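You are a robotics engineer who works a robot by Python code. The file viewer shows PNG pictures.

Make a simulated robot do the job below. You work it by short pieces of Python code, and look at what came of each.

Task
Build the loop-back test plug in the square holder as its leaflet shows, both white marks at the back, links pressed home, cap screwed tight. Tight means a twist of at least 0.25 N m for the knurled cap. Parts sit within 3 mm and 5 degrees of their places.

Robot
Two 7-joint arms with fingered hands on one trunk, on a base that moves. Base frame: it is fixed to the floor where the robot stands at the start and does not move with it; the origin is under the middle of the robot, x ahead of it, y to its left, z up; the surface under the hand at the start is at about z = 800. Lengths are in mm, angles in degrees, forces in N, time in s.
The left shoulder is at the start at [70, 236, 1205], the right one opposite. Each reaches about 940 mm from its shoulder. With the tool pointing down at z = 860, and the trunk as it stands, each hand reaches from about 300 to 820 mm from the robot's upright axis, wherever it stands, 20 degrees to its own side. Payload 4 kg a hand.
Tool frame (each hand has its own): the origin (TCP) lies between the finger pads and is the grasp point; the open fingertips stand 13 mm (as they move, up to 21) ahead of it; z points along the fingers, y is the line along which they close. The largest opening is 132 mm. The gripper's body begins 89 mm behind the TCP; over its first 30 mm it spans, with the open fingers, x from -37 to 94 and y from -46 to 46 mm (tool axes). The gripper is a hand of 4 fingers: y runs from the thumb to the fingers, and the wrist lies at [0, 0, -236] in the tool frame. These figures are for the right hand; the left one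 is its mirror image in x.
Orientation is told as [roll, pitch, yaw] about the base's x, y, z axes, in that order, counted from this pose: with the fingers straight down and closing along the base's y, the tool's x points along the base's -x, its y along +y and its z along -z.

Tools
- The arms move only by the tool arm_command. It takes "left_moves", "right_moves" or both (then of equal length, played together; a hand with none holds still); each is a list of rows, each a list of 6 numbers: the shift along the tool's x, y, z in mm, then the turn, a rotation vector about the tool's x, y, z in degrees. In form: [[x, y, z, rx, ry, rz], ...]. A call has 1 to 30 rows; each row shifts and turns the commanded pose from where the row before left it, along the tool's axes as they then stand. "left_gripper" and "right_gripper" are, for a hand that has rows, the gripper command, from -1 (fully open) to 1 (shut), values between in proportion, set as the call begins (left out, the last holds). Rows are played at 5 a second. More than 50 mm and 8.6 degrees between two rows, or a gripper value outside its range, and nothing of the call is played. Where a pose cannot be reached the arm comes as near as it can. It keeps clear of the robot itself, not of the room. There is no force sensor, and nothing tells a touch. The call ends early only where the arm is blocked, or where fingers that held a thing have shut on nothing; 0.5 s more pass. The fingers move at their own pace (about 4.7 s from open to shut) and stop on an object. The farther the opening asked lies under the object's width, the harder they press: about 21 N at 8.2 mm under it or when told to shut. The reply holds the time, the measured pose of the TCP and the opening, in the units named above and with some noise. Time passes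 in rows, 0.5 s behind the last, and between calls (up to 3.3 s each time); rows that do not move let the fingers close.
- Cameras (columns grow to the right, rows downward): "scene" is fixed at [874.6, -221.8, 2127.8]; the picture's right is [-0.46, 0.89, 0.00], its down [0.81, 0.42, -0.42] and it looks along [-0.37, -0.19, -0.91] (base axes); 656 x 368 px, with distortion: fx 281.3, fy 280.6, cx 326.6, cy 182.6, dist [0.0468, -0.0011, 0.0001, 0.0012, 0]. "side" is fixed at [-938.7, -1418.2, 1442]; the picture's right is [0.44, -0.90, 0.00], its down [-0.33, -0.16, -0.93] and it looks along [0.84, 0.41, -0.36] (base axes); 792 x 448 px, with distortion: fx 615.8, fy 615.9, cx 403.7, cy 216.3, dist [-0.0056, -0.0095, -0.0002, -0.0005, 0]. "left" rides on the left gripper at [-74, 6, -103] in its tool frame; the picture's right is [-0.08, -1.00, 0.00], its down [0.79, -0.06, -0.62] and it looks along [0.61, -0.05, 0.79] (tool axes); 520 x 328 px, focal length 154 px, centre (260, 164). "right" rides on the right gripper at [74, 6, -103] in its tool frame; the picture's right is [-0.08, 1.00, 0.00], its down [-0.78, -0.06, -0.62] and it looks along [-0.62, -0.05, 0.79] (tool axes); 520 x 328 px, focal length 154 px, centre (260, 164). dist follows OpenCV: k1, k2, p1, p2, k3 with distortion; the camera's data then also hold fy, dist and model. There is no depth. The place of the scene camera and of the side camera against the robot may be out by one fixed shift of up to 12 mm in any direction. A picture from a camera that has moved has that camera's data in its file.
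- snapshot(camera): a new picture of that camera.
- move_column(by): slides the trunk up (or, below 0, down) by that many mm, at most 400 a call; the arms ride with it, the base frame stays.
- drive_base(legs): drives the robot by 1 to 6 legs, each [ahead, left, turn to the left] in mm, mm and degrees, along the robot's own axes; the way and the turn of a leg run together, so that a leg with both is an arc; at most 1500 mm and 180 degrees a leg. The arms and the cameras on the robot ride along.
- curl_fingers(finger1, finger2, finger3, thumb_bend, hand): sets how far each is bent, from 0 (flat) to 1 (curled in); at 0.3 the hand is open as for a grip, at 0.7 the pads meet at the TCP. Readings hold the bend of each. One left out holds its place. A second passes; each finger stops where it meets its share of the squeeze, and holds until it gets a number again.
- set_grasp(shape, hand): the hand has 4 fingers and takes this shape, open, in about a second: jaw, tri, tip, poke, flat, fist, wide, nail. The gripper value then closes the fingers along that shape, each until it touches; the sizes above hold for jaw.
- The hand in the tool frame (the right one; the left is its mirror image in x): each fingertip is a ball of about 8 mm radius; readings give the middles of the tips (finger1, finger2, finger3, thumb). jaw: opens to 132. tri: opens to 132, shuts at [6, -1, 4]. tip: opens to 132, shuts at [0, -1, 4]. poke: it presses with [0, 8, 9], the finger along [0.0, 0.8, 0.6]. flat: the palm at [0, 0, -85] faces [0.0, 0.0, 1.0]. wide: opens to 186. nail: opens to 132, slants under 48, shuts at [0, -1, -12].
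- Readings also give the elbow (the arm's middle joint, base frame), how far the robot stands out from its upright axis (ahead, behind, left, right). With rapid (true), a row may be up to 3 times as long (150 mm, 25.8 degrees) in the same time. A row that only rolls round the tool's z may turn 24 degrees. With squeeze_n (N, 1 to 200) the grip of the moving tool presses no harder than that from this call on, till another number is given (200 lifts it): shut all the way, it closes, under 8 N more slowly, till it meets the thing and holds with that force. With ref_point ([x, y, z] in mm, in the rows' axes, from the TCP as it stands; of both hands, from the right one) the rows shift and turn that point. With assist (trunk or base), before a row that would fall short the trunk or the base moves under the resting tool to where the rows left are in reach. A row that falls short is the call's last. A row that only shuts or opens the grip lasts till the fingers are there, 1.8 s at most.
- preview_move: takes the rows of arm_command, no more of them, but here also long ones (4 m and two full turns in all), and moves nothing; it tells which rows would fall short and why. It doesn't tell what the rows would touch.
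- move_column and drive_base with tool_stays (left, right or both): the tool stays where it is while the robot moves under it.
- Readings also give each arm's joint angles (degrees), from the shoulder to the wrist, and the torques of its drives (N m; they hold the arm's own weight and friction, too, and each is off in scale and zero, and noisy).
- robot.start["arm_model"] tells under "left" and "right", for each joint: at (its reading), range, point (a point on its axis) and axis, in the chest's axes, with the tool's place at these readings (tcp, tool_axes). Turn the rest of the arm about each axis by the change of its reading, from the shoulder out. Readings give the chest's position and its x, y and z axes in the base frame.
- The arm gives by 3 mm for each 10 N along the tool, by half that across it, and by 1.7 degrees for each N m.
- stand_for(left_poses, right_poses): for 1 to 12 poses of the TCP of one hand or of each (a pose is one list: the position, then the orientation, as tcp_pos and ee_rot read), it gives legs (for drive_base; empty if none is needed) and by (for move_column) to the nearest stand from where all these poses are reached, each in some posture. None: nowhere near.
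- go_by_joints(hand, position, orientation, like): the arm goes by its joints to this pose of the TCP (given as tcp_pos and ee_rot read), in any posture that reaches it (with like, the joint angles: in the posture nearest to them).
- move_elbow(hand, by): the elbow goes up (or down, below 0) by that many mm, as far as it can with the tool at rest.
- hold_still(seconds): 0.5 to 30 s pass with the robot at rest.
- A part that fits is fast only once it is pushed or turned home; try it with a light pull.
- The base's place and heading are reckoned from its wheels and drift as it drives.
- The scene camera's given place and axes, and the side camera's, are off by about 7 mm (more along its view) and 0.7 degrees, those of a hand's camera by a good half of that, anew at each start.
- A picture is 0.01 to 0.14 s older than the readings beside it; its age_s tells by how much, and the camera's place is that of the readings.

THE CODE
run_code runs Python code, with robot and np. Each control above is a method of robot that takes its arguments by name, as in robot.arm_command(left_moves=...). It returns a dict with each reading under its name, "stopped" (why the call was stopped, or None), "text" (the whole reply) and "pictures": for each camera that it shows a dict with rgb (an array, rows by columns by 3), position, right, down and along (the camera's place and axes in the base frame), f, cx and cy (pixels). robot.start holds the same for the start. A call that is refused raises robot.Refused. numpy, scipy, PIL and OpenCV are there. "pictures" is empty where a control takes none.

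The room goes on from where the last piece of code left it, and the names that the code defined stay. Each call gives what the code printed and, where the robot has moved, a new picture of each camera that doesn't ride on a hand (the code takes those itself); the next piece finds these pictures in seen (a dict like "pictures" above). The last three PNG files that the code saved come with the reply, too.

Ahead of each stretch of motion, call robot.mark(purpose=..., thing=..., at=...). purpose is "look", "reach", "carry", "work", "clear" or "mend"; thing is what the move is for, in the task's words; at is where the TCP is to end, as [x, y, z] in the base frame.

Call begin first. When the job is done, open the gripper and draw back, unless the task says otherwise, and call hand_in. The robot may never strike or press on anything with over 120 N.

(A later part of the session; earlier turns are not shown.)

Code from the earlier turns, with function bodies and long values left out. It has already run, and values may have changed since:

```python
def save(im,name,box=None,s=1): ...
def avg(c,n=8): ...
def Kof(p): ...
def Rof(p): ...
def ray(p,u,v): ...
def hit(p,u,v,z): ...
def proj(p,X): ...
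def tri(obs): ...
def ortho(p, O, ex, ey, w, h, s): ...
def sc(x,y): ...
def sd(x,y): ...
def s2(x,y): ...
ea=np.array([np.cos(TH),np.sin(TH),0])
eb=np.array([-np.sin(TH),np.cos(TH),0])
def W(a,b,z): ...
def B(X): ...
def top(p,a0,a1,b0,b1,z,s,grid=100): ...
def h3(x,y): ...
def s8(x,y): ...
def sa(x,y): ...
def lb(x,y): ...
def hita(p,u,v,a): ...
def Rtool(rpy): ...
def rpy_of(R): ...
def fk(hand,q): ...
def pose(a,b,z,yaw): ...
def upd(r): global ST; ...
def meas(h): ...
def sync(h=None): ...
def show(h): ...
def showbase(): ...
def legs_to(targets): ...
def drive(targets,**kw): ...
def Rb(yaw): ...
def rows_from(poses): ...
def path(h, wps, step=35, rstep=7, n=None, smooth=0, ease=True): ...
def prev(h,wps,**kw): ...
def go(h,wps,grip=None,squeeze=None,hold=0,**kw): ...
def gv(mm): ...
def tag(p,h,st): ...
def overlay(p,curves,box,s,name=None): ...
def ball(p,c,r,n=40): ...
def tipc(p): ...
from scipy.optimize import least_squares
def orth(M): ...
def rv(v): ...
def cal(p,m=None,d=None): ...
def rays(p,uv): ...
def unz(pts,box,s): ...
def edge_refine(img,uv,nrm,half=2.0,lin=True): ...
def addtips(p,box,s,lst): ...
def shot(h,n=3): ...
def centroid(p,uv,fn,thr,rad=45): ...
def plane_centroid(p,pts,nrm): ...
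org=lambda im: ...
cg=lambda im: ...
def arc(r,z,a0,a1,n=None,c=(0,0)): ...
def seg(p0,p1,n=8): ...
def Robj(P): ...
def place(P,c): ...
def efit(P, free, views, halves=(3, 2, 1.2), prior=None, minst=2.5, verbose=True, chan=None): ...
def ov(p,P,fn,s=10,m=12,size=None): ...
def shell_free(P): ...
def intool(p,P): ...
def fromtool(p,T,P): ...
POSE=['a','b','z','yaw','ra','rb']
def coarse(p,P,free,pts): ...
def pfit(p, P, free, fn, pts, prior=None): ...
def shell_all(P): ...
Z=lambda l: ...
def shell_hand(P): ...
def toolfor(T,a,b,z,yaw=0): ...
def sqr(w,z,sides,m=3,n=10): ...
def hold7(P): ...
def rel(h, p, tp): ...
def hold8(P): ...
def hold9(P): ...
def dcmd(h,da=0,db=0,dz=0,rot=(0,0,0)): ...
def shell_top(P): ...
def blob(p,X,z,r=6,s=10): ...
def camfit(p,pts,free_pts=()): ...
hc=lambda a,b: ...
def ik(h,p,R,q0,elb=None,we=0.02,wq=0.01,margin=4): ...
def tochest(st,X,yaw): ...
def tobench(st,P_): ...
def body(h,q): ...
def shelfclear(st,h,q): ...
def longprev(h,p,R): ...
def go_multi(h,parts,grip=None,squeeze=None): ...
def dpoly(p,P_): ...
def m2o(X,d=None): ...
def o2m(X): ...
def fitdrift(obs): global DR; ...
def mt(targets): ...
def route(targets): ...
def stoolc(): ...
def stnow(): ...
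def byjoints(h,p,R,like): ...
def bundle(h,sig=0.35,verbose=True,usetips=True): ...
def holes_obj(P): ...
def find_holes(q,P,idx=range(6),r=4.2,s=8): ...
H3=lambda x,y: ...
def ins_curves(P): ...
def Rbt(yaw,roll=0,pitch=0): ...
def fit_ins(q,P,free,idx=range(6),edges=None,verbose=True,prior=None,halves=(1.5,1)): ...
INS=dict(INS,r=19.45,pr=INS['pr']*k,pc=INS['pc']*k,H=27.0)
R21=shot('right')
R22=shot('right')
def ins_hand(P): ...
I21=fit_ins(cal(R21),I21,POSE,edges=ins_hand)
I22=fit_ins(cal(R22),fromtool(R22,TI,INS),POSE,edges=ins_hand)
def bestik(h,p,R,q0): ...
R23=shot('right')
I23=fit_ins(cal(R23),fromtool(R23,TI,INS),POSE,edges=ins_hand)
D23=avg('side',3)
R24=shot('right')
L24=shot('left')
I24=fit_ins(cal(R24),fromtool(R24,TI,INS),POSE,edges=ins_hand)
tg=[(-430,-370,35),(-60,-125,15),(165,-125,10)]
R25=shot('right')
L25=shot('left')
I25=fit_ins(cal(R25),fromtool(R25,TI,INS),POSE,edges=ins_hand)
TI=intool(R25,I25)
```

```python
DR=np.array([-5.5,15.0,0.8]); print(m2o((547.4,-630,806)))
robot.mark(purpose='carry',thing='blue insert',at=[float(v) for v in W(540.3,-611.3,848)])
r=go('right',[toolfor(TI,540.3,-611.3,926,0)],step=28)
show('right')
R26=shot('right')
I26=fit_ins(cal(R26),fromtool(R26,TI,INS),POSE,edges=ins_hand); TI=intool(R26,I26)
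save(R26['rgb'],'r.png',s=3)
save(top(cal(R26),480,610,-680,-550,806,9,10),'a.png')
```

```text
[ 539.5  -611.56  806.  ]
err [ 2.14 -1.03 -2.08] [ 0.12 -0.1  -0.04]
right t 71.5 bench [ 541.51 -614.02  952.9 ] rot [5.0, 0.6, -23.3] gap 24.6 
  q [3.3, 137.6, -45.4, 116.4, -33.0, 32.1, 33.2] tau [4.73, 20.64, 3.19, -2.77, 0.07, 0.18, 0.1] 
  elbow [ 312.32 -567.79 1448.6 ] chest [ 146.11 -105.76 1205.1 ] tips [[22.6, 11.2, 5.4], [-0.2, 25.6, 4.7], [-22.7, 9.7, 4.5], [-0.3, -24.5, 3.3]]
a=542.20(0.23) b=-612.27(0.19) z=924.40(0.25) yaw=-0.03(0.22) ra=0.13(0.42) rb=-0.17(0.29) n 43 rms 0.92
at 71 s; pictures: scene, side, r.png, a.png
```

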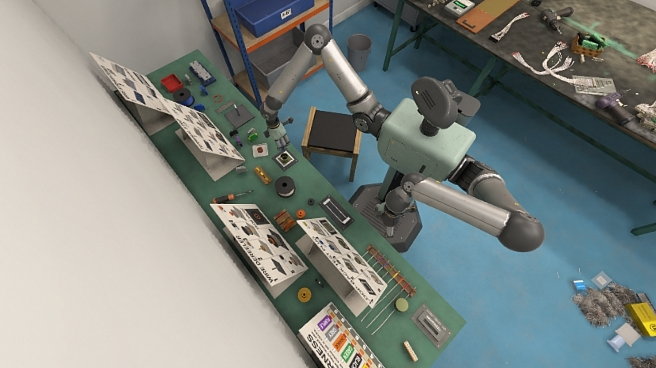

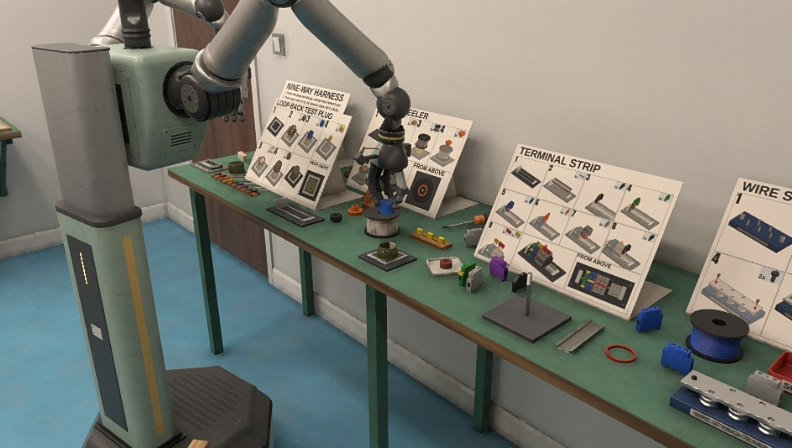

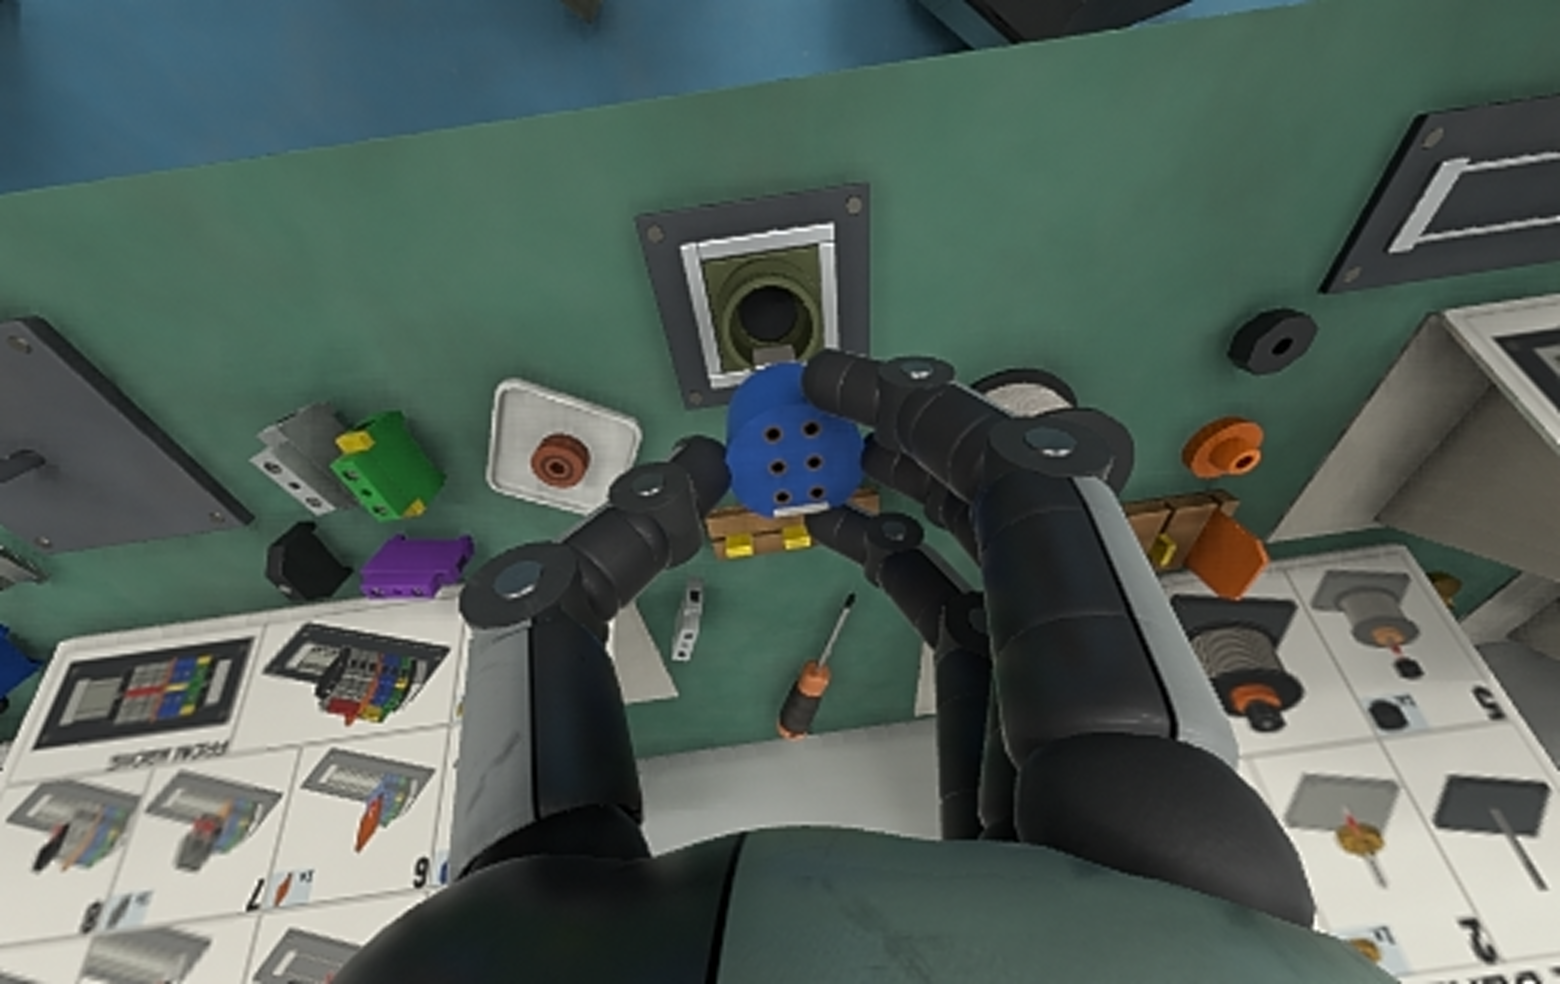

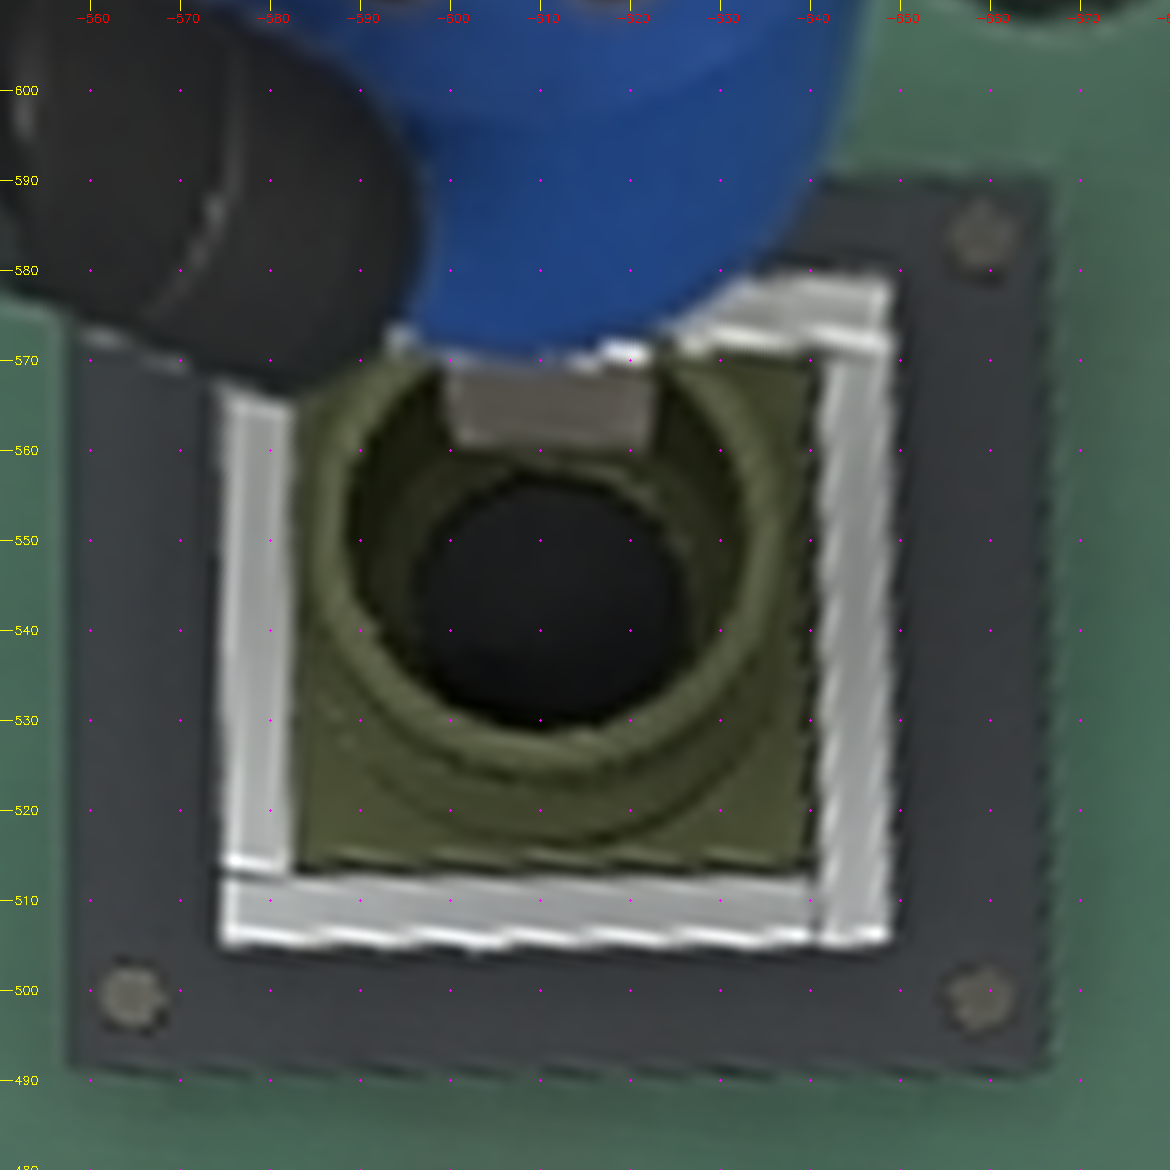

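```python
HF=dict(a=540.9,b=-611.7,z=806.6,yaw=-0.1)
SCR=np.array([[-42,47,0],[-42,-47,0],[42,47,0],[42,-47,0.]])
def find_screw(q,X,r=5.8,s=8):
    for it in range(3):
        im=ortho(q,X-ea*r-eb*r,ea,eb,2*r+1/s,2*r+1/s,s).astype(float); f=im[...,0]+0.5*im[...,1]-0.5*im[...,2]
        yy,xx=np.mgrid[:f.shape[0],:f.shape[1]]/s-r; rr=np.hypot(xx,yy)
        bg=np.median(f[(rr>4.8)&(rr<5.8)]); fg=np.median(f[rr<2]); w=np.clip((f-bg)/(fg-bg)*2-0.5,0,1)*(rr<5.3)
        X=X+ea*(w*xx).sum()/w.sum()+eb*(w*yy).sum()/w.sum()
    return proj(q,X)[0],np.sqrt(w.sum()/s/s/np.pi)
def withd(p,d):
    q=dict(p); q['tcp']=p['tcp']+d[:3]; q['Rt']=rv(d[3:])@p['Rt']; q['d']=d; return cal(q)
def loc(p,idx,extra=None,verbose=True):
    d=np.zeros(6); Xs=place(HF,SCR[list(idx)])
    for it in range(2):
        q=withd(p,d); ob=[find_screw(q,X) for X in Xs]; uv=np.array([o[0] for o in ob]); X3=Xs
        if extra: Xe,ue=extra(q); uv=np.vstack([uv,ue]) if len(idx) else ue; X3=np.vstack([Xs,Xe])
        s=least_squares(lambda d: np.r_[(proj(withd(p,d),X3)-uv).ravel()/0.12,d[:3]/0.8,d[3:]/0.15],d); d=s.x
    if verbose: print('loc d',B(d[:3]),d[3:],'rad',np.round([o[1] for o in ob],1),'res',np.round(s.fun[:-6]*0.12,2))
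    return withd(p,d)
q25=loc(R25,[0,1,2,3]); q26=loc(R26,[0,1,3])
SHL=dict(a=540.9,b=-611,z=806,yaw=0,H=30,ri=19.7,ro=23,w=28,t=4,fl=16)
SHL=efit(SHL,['a','b','H','ri'],[(q25,lambda P:[arc(P['ri'],P['H'],45,315)]),(q26,lambda P:[arc(P['ri'],P['H'],55,305)])],halves=(1.5,1))
SHL=efit(SHL,['fl','yaw'],[(q25,lambda P:[seg([P['fl'],-8,P['H']],[P['fl'],8,P['H']],12)]),(q26,lambda P:[seg([P['fl'],-8,6],[P['fl'],8,6],12)])],halves=(1.5,1))
efit(dict(SHL,rh=15,hl=6),['rh','hl'],[(q26,lambda P:[arc(P['rh'],P['hl'],80,100),arc(P['rh'],P['hl'],260,280),seg([P['fl'],-8,P['hl']],[P['fl'],8,P['hl']],12)])],halves=(1.5,1))
efit(SHL,['b','w','yaw'],[(q26,lambda P:[seg([-26,-P['w'],4],[20,-P['w'],4],30),seg([-26,P['w'],4],[20,P['w'],4],30)])],halves=(0.8,),chan=lambda im: im[...,1]-im[...,2],minst=1)
save(np.hstack([ov(q,SHL,lambda P:[arc(P['ri'],P['H'],45,315),arc(P['ro'],P['H'],0,360),seg([P['fl'],-8,P['H']],[P['fl'],8,P['H']],12)],12,size=60) for q in (q25,q26)]),'a.png')
```

```text
loc d [ 0.7   0.15 -0.72] [-0.02 -0.07 -0.11] rad [3.4 3.4 3.2 3.1] res [-0.01 -0.03  0.06  0.06 -0.04  0.08 -0.   -0.11]
loc d [-0.1   0.14 -0.76] [0.03 0.02 0.  ] rad [3.2 3.2 3.5] res [-0.   -0.03  0.06  0.08 -0.06 -0.08]
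a=541.17(0.18) b=-611.20(0.10) H=29.43(0.61) ri=19.73(0.08) n 73 med px 0.10
fl=16.71(0.10) yaw=-0.01(1.15) n 22 med px 0.10
rh=14.90(0.22) hl=5.91(0.45) n 16 med px 0.08
b=-611.19(0.08) w=27.79(0.07) yaw=0.18(0.31) n 59 med px 0.12
at 71 s; pictures: a.png
```

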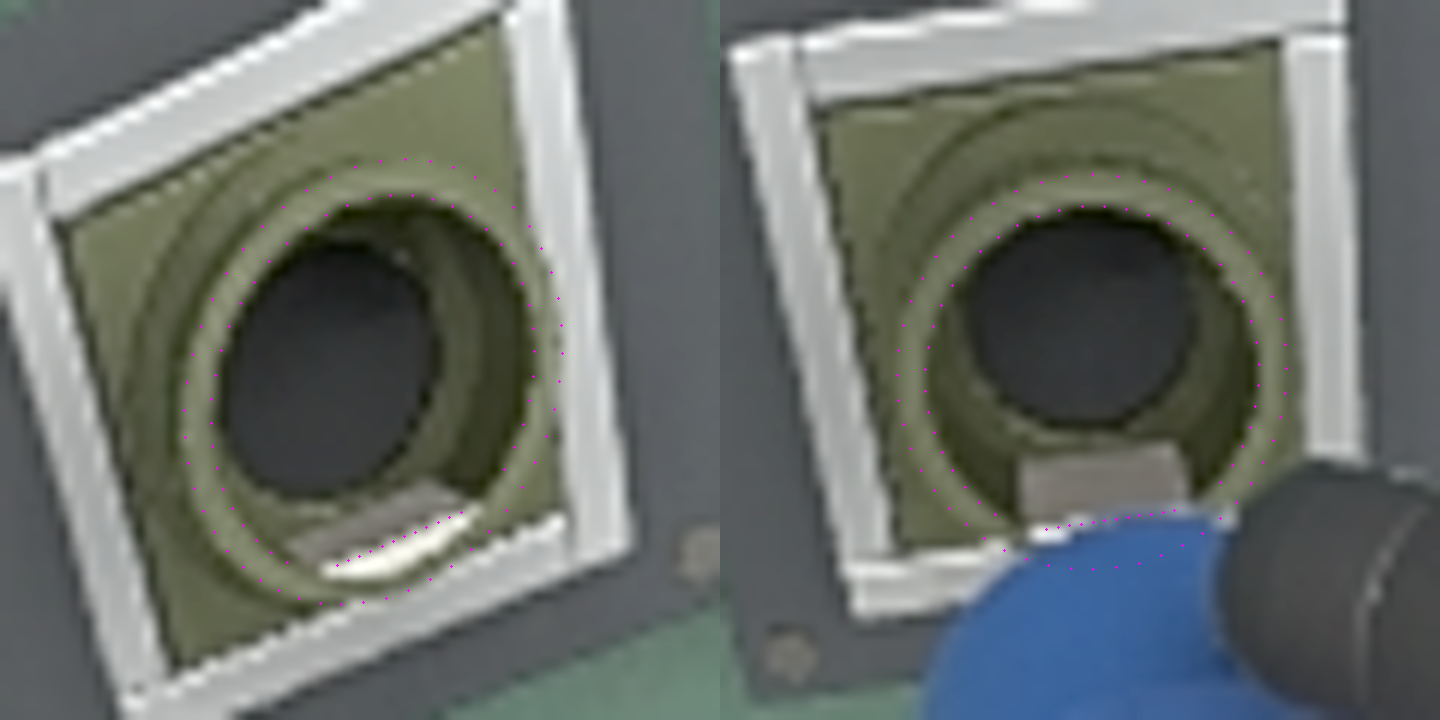

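```python
def inhand_ins(q,T):
    I=fit_ins(q,fromtool(q,T,INS),POSE,edges=ins_hand); return I,intool(q,I)
I26,TI=inhand_ins(q26,TI)
r=go('right',[rel('right',q26,toolfor(TI,SHL['a'],SHL['b'],842,0.1))],step=22)
show('right')
R27=shot('right')
q27=loc(R27,[0,1,3]); I27,TI=inhand_ins(q27,TI)
efit(SHL,['a','b'],[(q27,lambda P:[arc(P['ri'],P['H'],165,215)])],halves=(1,))
save(overlay(q27,[place(HF,SCR),place(SHL,arc(SHL['ri'],SHL['H'],0,360))],(190,70,340,200),9),'a.png')
save(top(q27,510,575,-645,-578,836,14,10),'b.png')
D27=avg('side',3); save(overlay(D27,[],(355,215,420,274),16),'c.png')
```

```text
a=542.04(0.24) b=-612.10(0.19) z=923.66(0.25) yaw=-0.02(0.22) ra=0.20(0.41) rb=-0.09(0.30) n 44 rms 0.99
err [ 1.73 -1.    0.08] [ 0.26 -0.03 -0.26]
right t 72.7 bench [ 540.26 -613.    873.4 ] rot [4.9, 0.8, -23.4] gap 24.5 
  q [0.7, 125.6, -45.7, 114.6, -35.0, 21.4, 31.4] tau [4.92, 21.17, 3.11, -1.32, 0.24, 0.12, 0.11] 
  elbow [ 330.8  -607.82 1390.9 ] chest [ 146.77 -105.83 1205.1 ] tips [[22.6, 11.2, 5.4], [-0.2, 25.6, 4.7], [-22.7, 9.7, 4.5], [-0.3, -24.5, 3.3]]
code50:8: RuntimeWarning: divide by zero encountered in divide
  bg=np.median(f[(rr>4.8)&(rr<5.8)]); fg=np.median(f[rr<2]); w=np.clip((f-bg)/(fg-bg)*2-0.5,0,1)*(rr<5.3)
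code50:8: RuntimeWarning: invalid value encountered in divide
  bg=np.median(f[(rr>4.8)&(rr<5.8)]); fg=np.median(f[rr<2]); w=np.clip((f-bg)/(fg-bg)*2-0.5,0,1)*(rr<5.3)
Traceback (most recent call last):
  File "code51", line 8, in <module>
    q27=loc(R27,[0,1,3]); I27,TI=inhand_ins(q27,TI)
  File "code50", line 18, in loc
    s=least_squares(lambda d: np.r_[(proj(withd(p,d),X3)-uv).ravel()/0.12,d[:3]/0.8,d[3:]/0.15],d); d=s.x
ValueError: Residuals are not finite in the initial point.
at 73 s; pictures: scene, side
```

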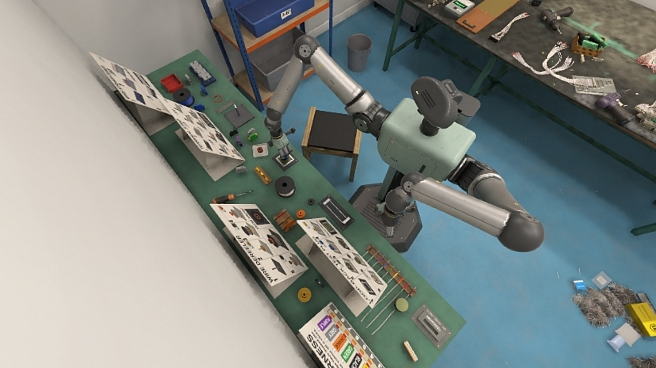

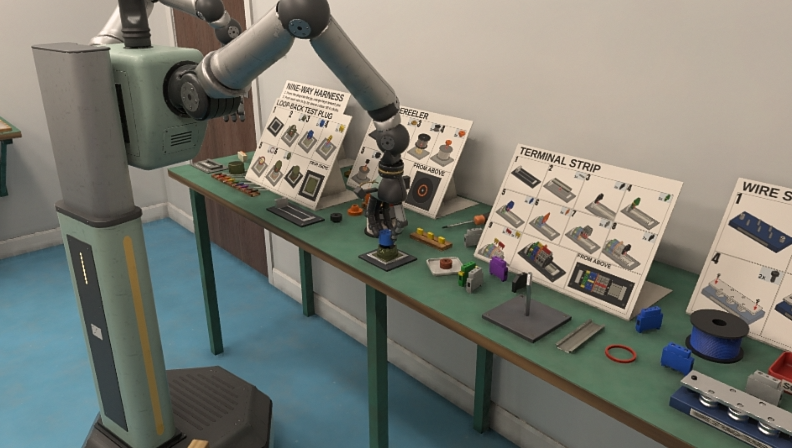

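```python
q27=loc(R27,[0,1]); I27,TI=inhand_ins(q27,TI)
efit(SHL,['a','b'],[(q27,lambda P:[arc(P['ri'],P['H'],165,225)])],halves=(1,))
save(overlay(q27,[place(HF,SCR),place(SHL,arc(SHL['ri'],SHL['H'],0,360))]+[place(I27,c) for c in ins_hand(I27)],(190,70,340,200),9),'a.png')
save(top(q27,510,575,-645,-578,836,14,10),'b.png')
D27=avg('side',3); save(overlay(D27,[],(355,215,420,274),16),'c.png')
```

```text
loc d [-0.42  0.88 -1.11] [ 0.02 -0.02  0.05] rad [3.4 3.3] res [-0.04 -0.03  0.05  0.  ]
a=539.89(0.22) b=-610.28(0.18) z=843.95(0.25) yaw=-0.19(0.21) ra=0.23(0.39) rb=1.03(0.28) n 44 rms 0.97
a=541.17(0.14) b=-610.91(0.33) n 8 med px 0.08
at 73 s; pictures: a.png, b.png, c.png
```

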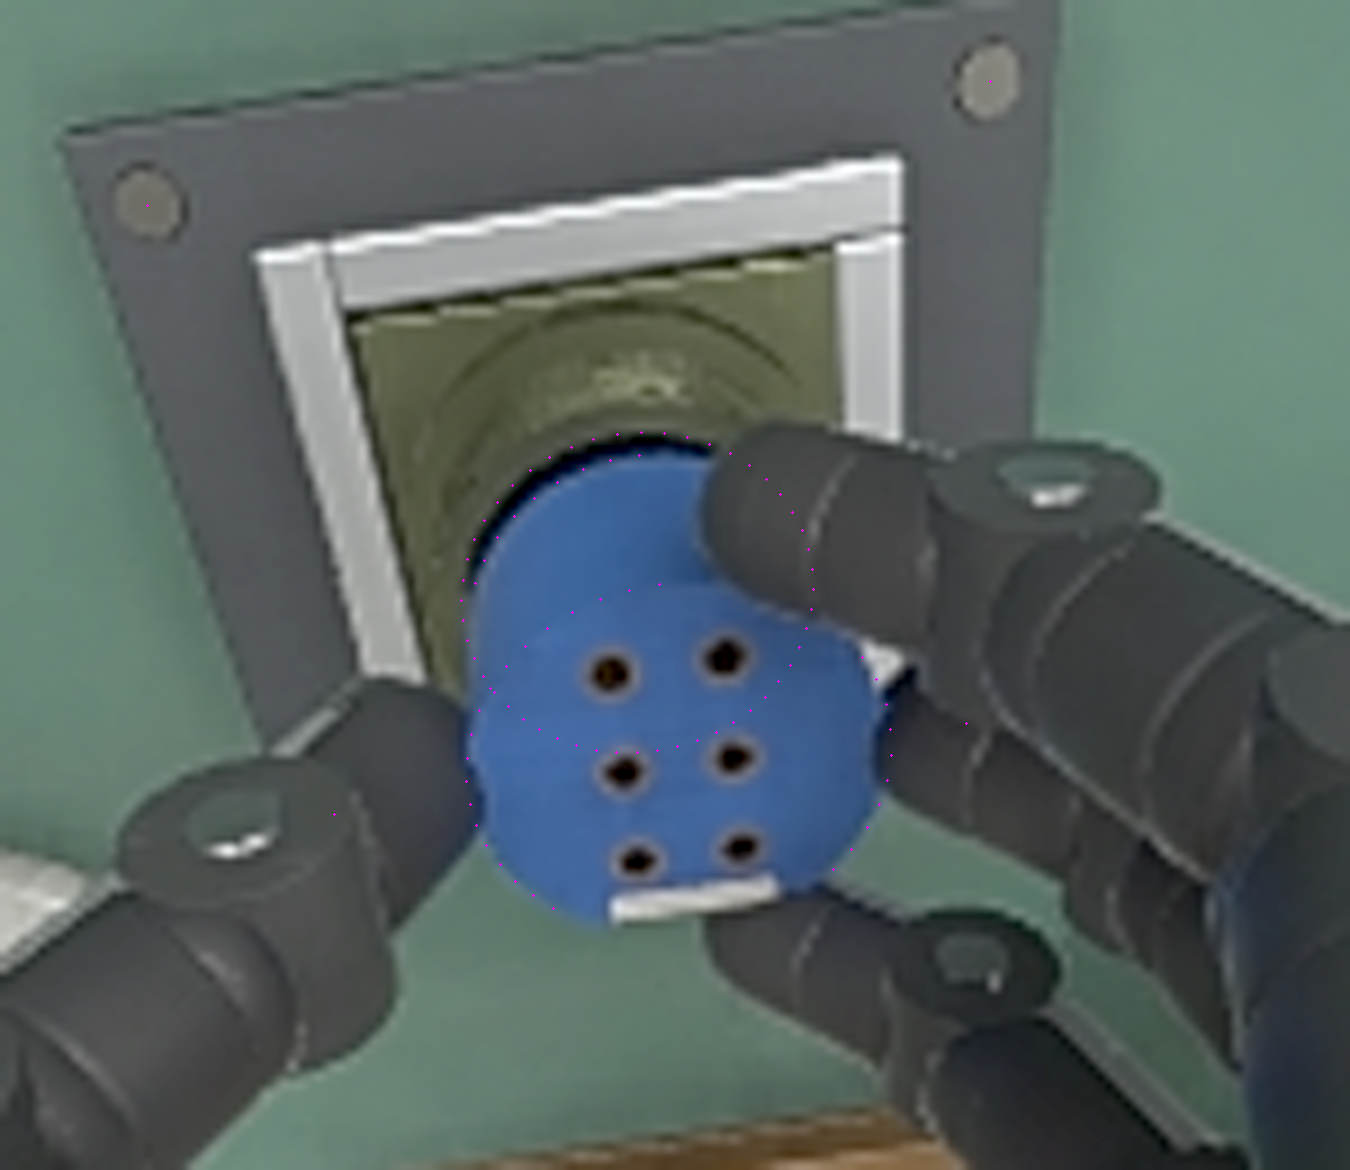

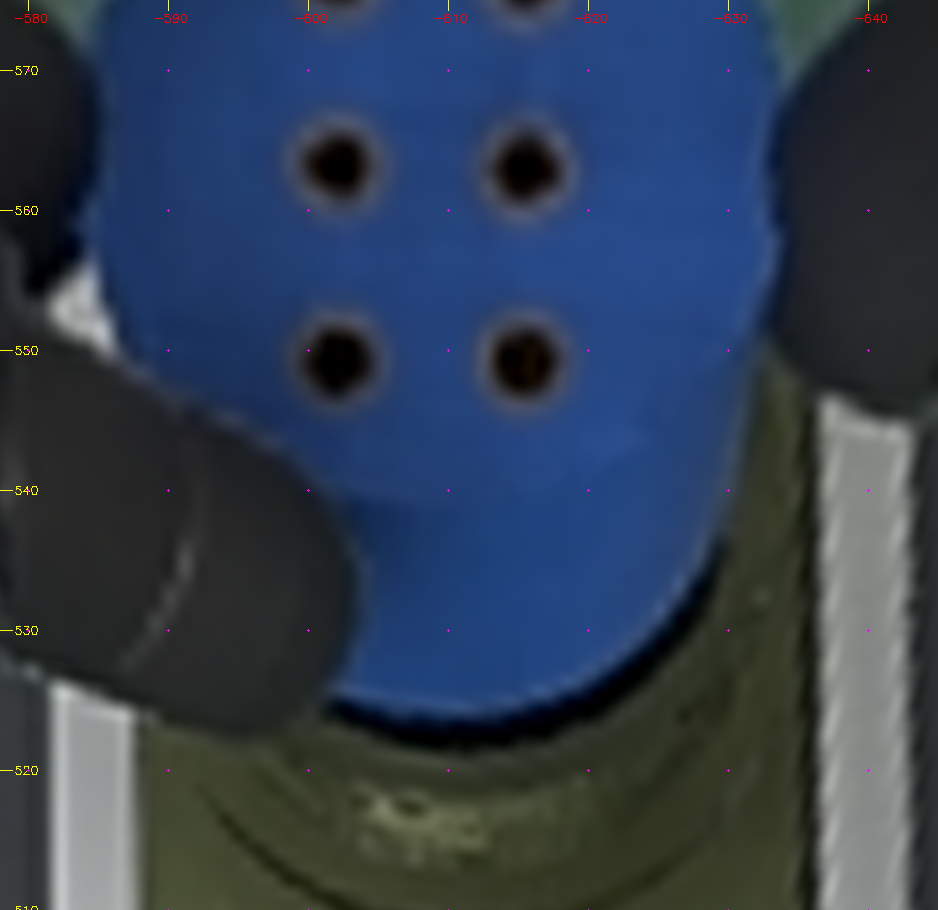

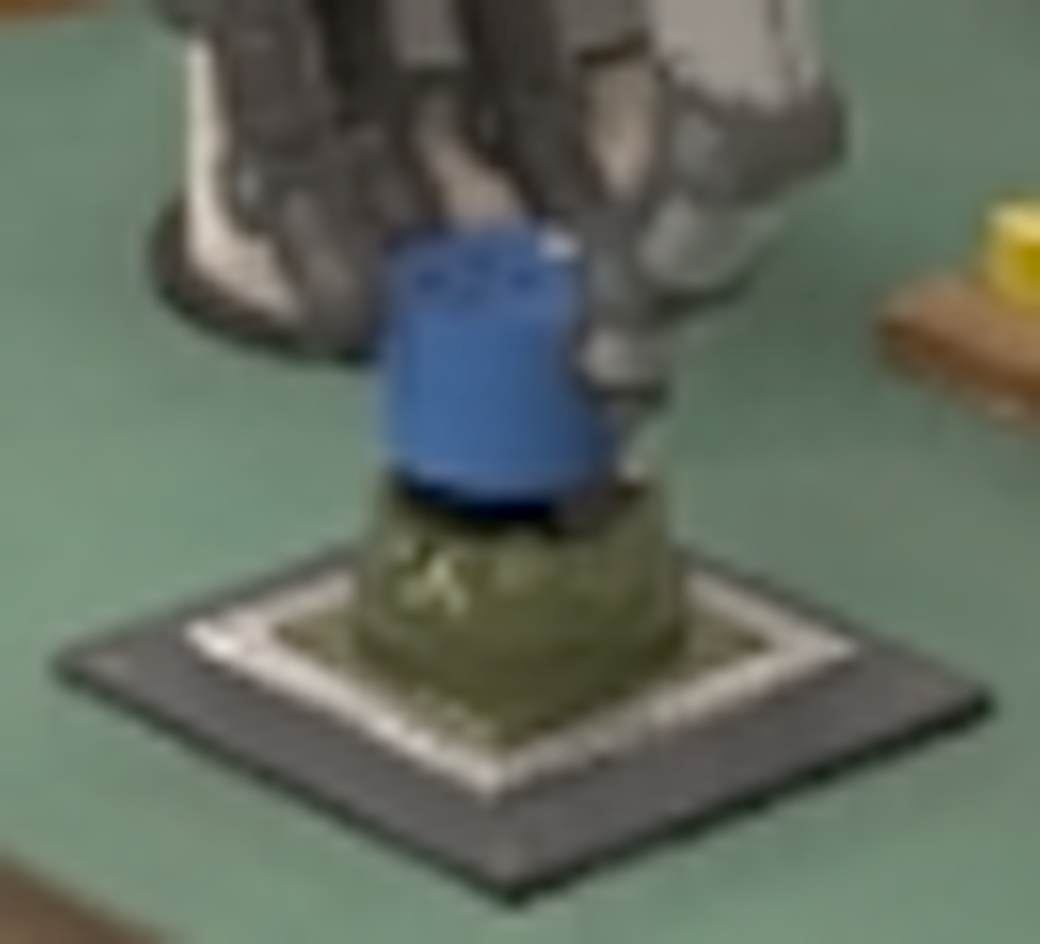

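```python
r=go('right',[dcmd('right',1.25,-0.85,-7)],n=2)
R28=shot('right'); q28=loc(R28,[0,1]); I28,TI=inhand_ins(q28,TI); show('right')
save(top(q28,510,575,-645,-578,836,14,10),'b.png')
```

```text
err [ 0.19 -2.19 -0.52] [ 0.13 -0.08 -0.26]
loc d [ 0.51  2.09 -0.64] [ 0.07 -0.06 -0.03] rad [3.4 3.3] res [-0.01 -0.    0.05 -0.  ]
a=541.00(0.22) b=-610.99(0.18) z=836.55(0.24) yaw=-0.24(0.21) ra=0.46(0.39) rb=0.44(0.27) n 45 rms 0.95
right t 73.7 bench [ 539.98 -615.04  865.8 ] rot [4.8, 0.7, -23.4] gap 24.5 
  q [0.0, 124.6, -45.5, 113.9, -34.9, 20.8, 31.1] tau [4.46, 21.62, 3.54, -2.03, 0.03, 0.15, 0.06] 
  elbow [ 335.44 -611.83 1384.4 ] chest [ 146.6  -105.36 1205.  ] tips [[22.6, 11.2, 5.4], [-0.2, 25.6, 4.7], [-22.7, 9.7, 4.5], [-0.3, -24.5, 3.3]]
at 74 s; pictures: scene, side, b.png
```

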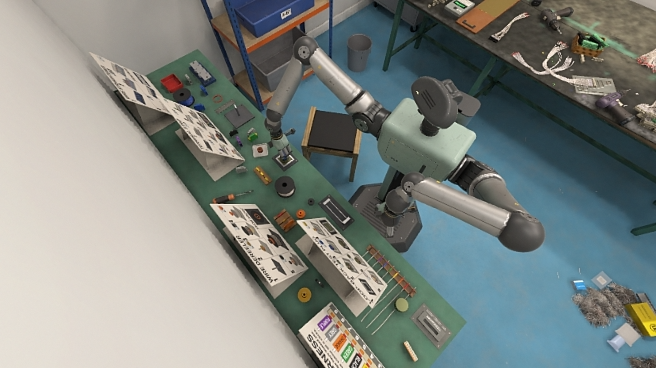

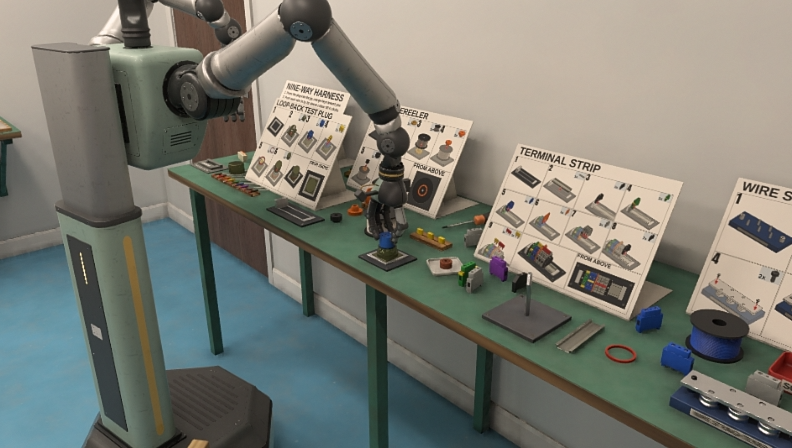

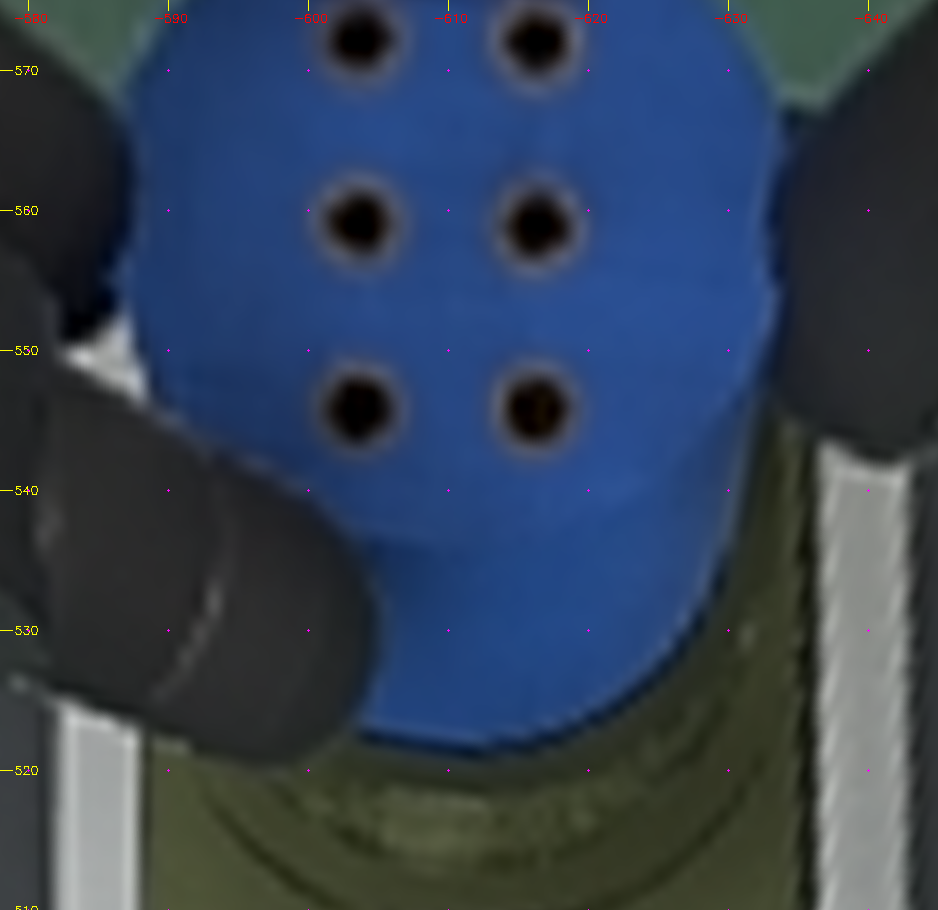

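```python
robot.mark(purpose='carry',thing='blue insert',at=[float(v) for v in W(540.5,-613,853)])
r=go('right',[dcmd('right',0.05,-0.15,-4.5)],n=2)
R29=shot('right'); q29=loc(R29,[0,1]); I29,TI=inhand_ins(q29,TI); show('right')
if I29['z']<833:
    r=go('right',[dcmd('right',0,0,-7.5)],n=2)
    R30=shot('right'); q30=loc(R30,[0,1]); show('right')
    I30=fit_ins(q30,fromtool(q30,TI,INS),['a','b','z','yaw'])
    save(overlay(q30,[],(190,70,340,200),9),'a.png')
D30=avg('side',3); save(overlay(D30,[],(355,215,420,274),16),'c.png')
```

```text
err [-0.45 -0.23 -0.52] [ 0.3   0.06 -0.26]
loc d [ 1.02  0.78 -0.84] [ 0.01 -0.06 -0.03] rad [3.3 3.3] res [-0.03  0.01  0.04 -0.01]
a=542.30(0.25) b=-610.80(0.20) z=830.85(0.26) yaw=-0.37(0.26) ra=-0.29(0.43) rb=-0.87(0.30) n 44 rms 1.04
right t 74.6 bench [ 539.39 -613.23  861.3 ] rot [4.9, 0.9, -23.4] gap 24.6 
  q [-0.3, 124.0, -45.5, 113.8, -34.8, 20.1, 31.1] tau [5.33, 21.45, 3.3, -1.05, 0.25, 0.25, 0.12] 
  elbow [ 335.87 -617.13 1383.5 ] chest [ 146.8  -105.61 1205.  ] tips [[22.6, 11.2, 5.4], [0.9, 27.2, 5.4], [-22.7, 9.7, 4.5], [-0.3, -24.5, 3.3]]
err [-0.07 -0.94  0.48] [ 0.3   0.06 -0.26]
loc d [ 0.55  1.71 -1.5 ] [ 0.03 -0.07  0.01] rad [3.4 3.3] res [-0.04 -0.01  0.07  0.  ]
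right t 75.4 bench [ 539.77 -613.94  854.8 ] rot [4.9, 0.9, -23.4] gap 24.5 
  q [-0.9, 123.0, -45.3, 113.5, -34.8, 19.3, 31.0] tau [5.35, 22.77, 3.63, -0.87, 0.34, 0.24, 0.1] 
  elbow [ 338.5  -613.65 1375.6 ] chest [ 146.7  -105.64 1205.  ] tips [[23.2, 12.1, 5.5], [0.9, 27.2, 5.4], [-22.7, 9.7, 4.5], [-0.3, -24.5, 3.3]]
a=540.93(0.28) b=-610.61(0.04) z=825.47(0.42) yaw=-0.76(0.20) n 12 rms 0.48
at 75 s; pictures: scene, side, a.png, c.png
```

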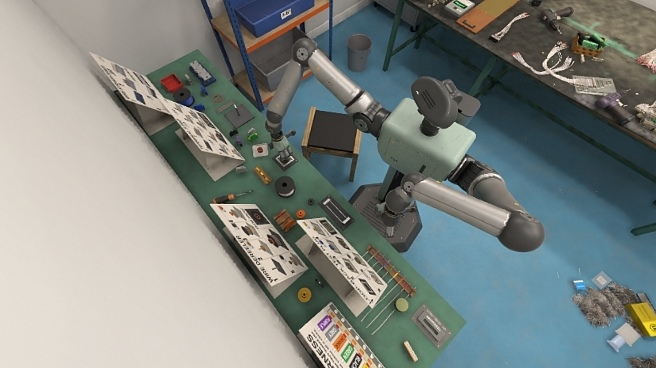

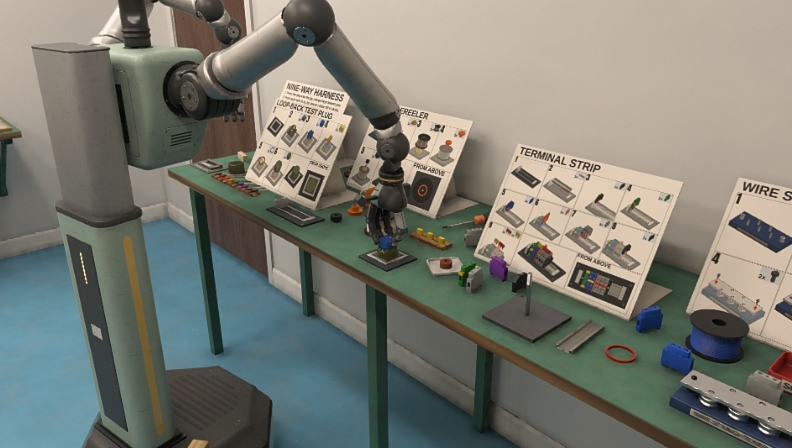

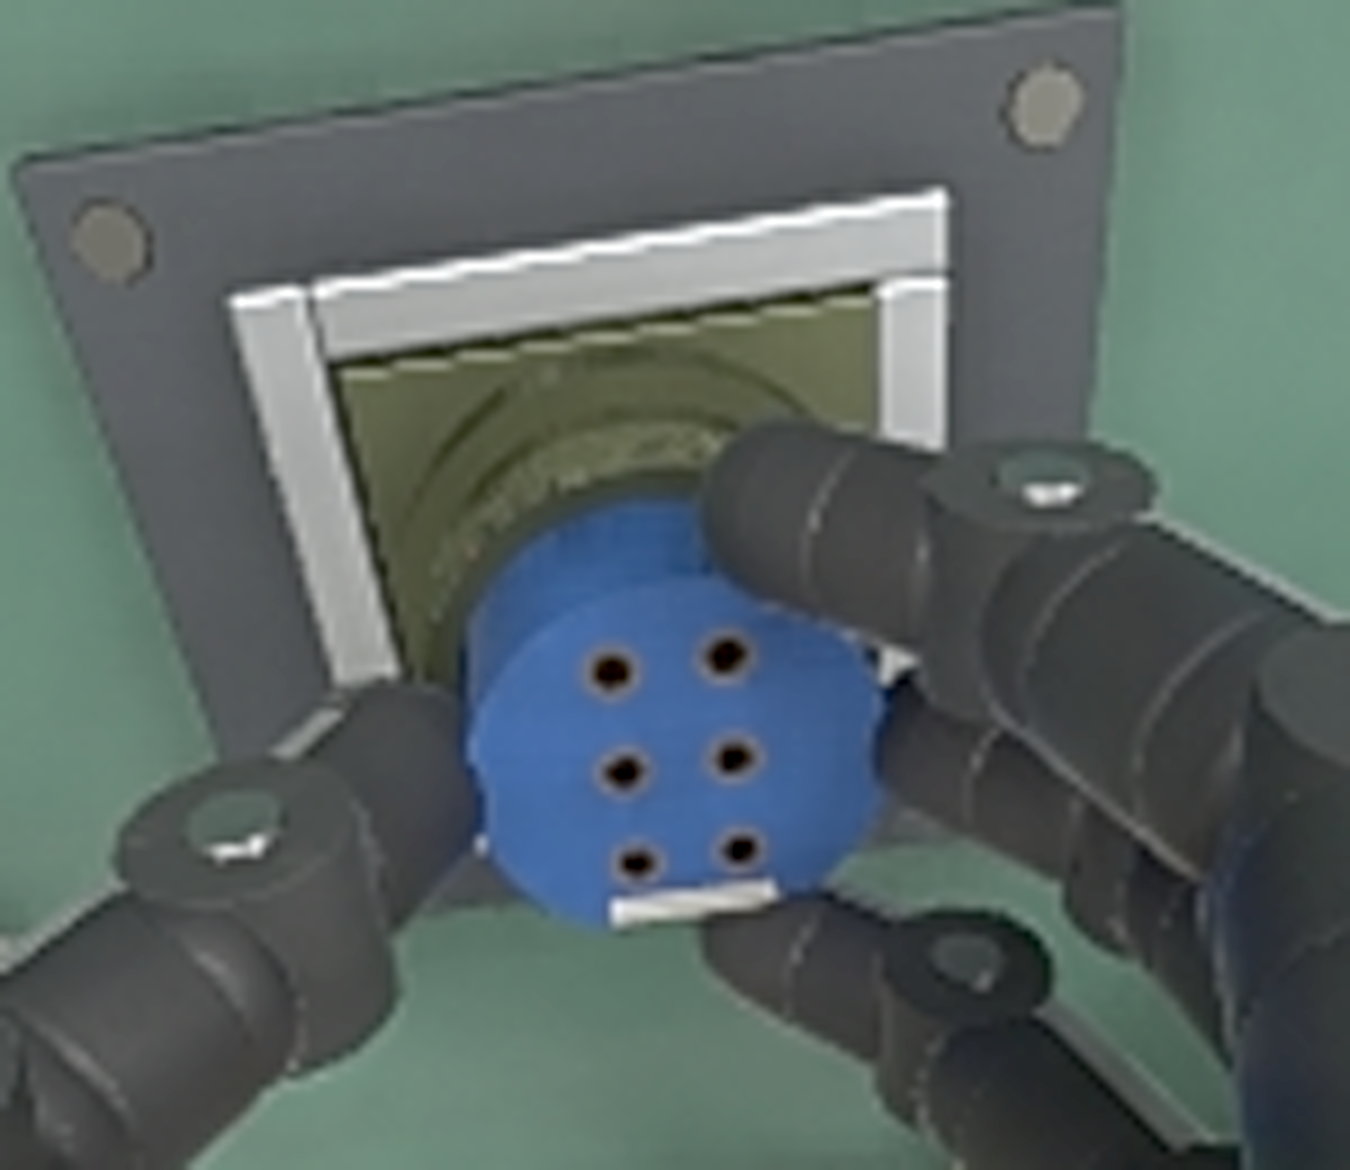

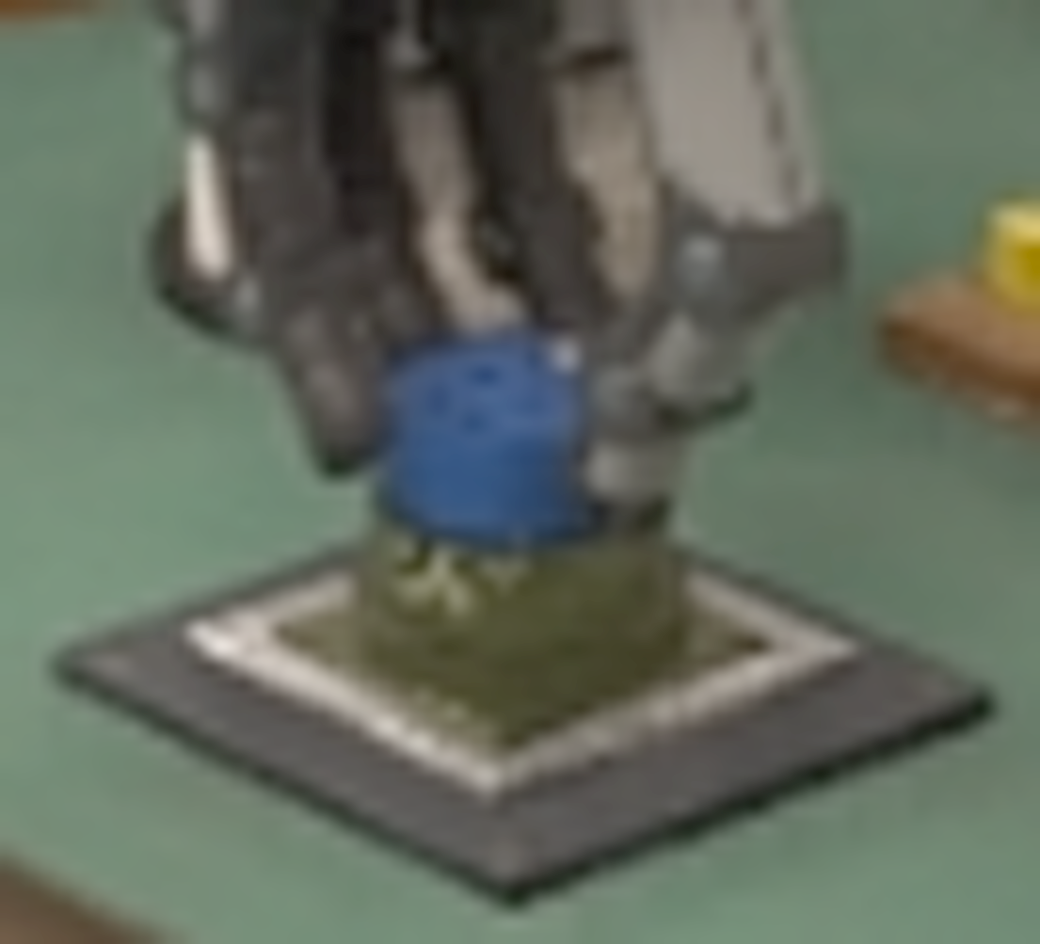

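```python
robot.mark(purpose='clear',thing='blue insert',at=[float(v) for v in W(545,-612,890)])
r=go_multi('right',[([dcmd('right',0,0,-1.5)],dict(n=1)),([dcmd('right',0,0,-1.5)],dict(n=4)),([(W(545,-612,890),Rbt(0,0))],dict(n=3))],grip=gv(50))
show('right')
R31=shot('right'); q31=loc(R31,[0,1])
save(overlay(q31,[],(170,60,360,200),8),'a.png')
D31=avg('side',3); save(overlay(D31,[],(355,215,460,274),14),'c.png')
try: I31=fit_ins(q31,dict(INS,a=541.1,b=-611,z=812,yaw=0,ra=0,rb=0),['a','b','z','yaw'],edges=lambda P:[arc(P['r'],P['H'],45,315)])
except Exception as e: print(e)
```

```text
err [ 0.27 -0.37 -0.7 ] [ 0.13  0.06 -0.4 ]
right t 77.4 bench [ 545.27 -612.37  889.3 ] rot [0.1, 0.1, -21.4] gap 51.2 
  q [0.2, 128.0, -42.3, 117.3, -37.8, 17.8, 31.8] tau [4.62, 20.74, 3.7, -1.74, -0.14, 0.11, 0.01] 
  elbow [ 331.77 -599.2  1403.5 ] chest [ 146.24 -105.82 1206.4 ] tips [[23.2, 32.7, 4.7], [0.2, 34.0, 4.6], [-23.1, 33.4, 4.7], [0.5, -35.1, 2.9]]
loc d [ 0.15  0.33 -0.8 ] [-0.   -0.03  0.07] rad [3.4 3.3] res [-0.04 -0.03  0.04  0.02]
a=540.42(0.16) b=-611.48(0.04) z=811.72(0.38) yaw=1.27(0.26) n 49 rms 0.65
at 77 s; pictures: scene, side, a.png, c.png
```

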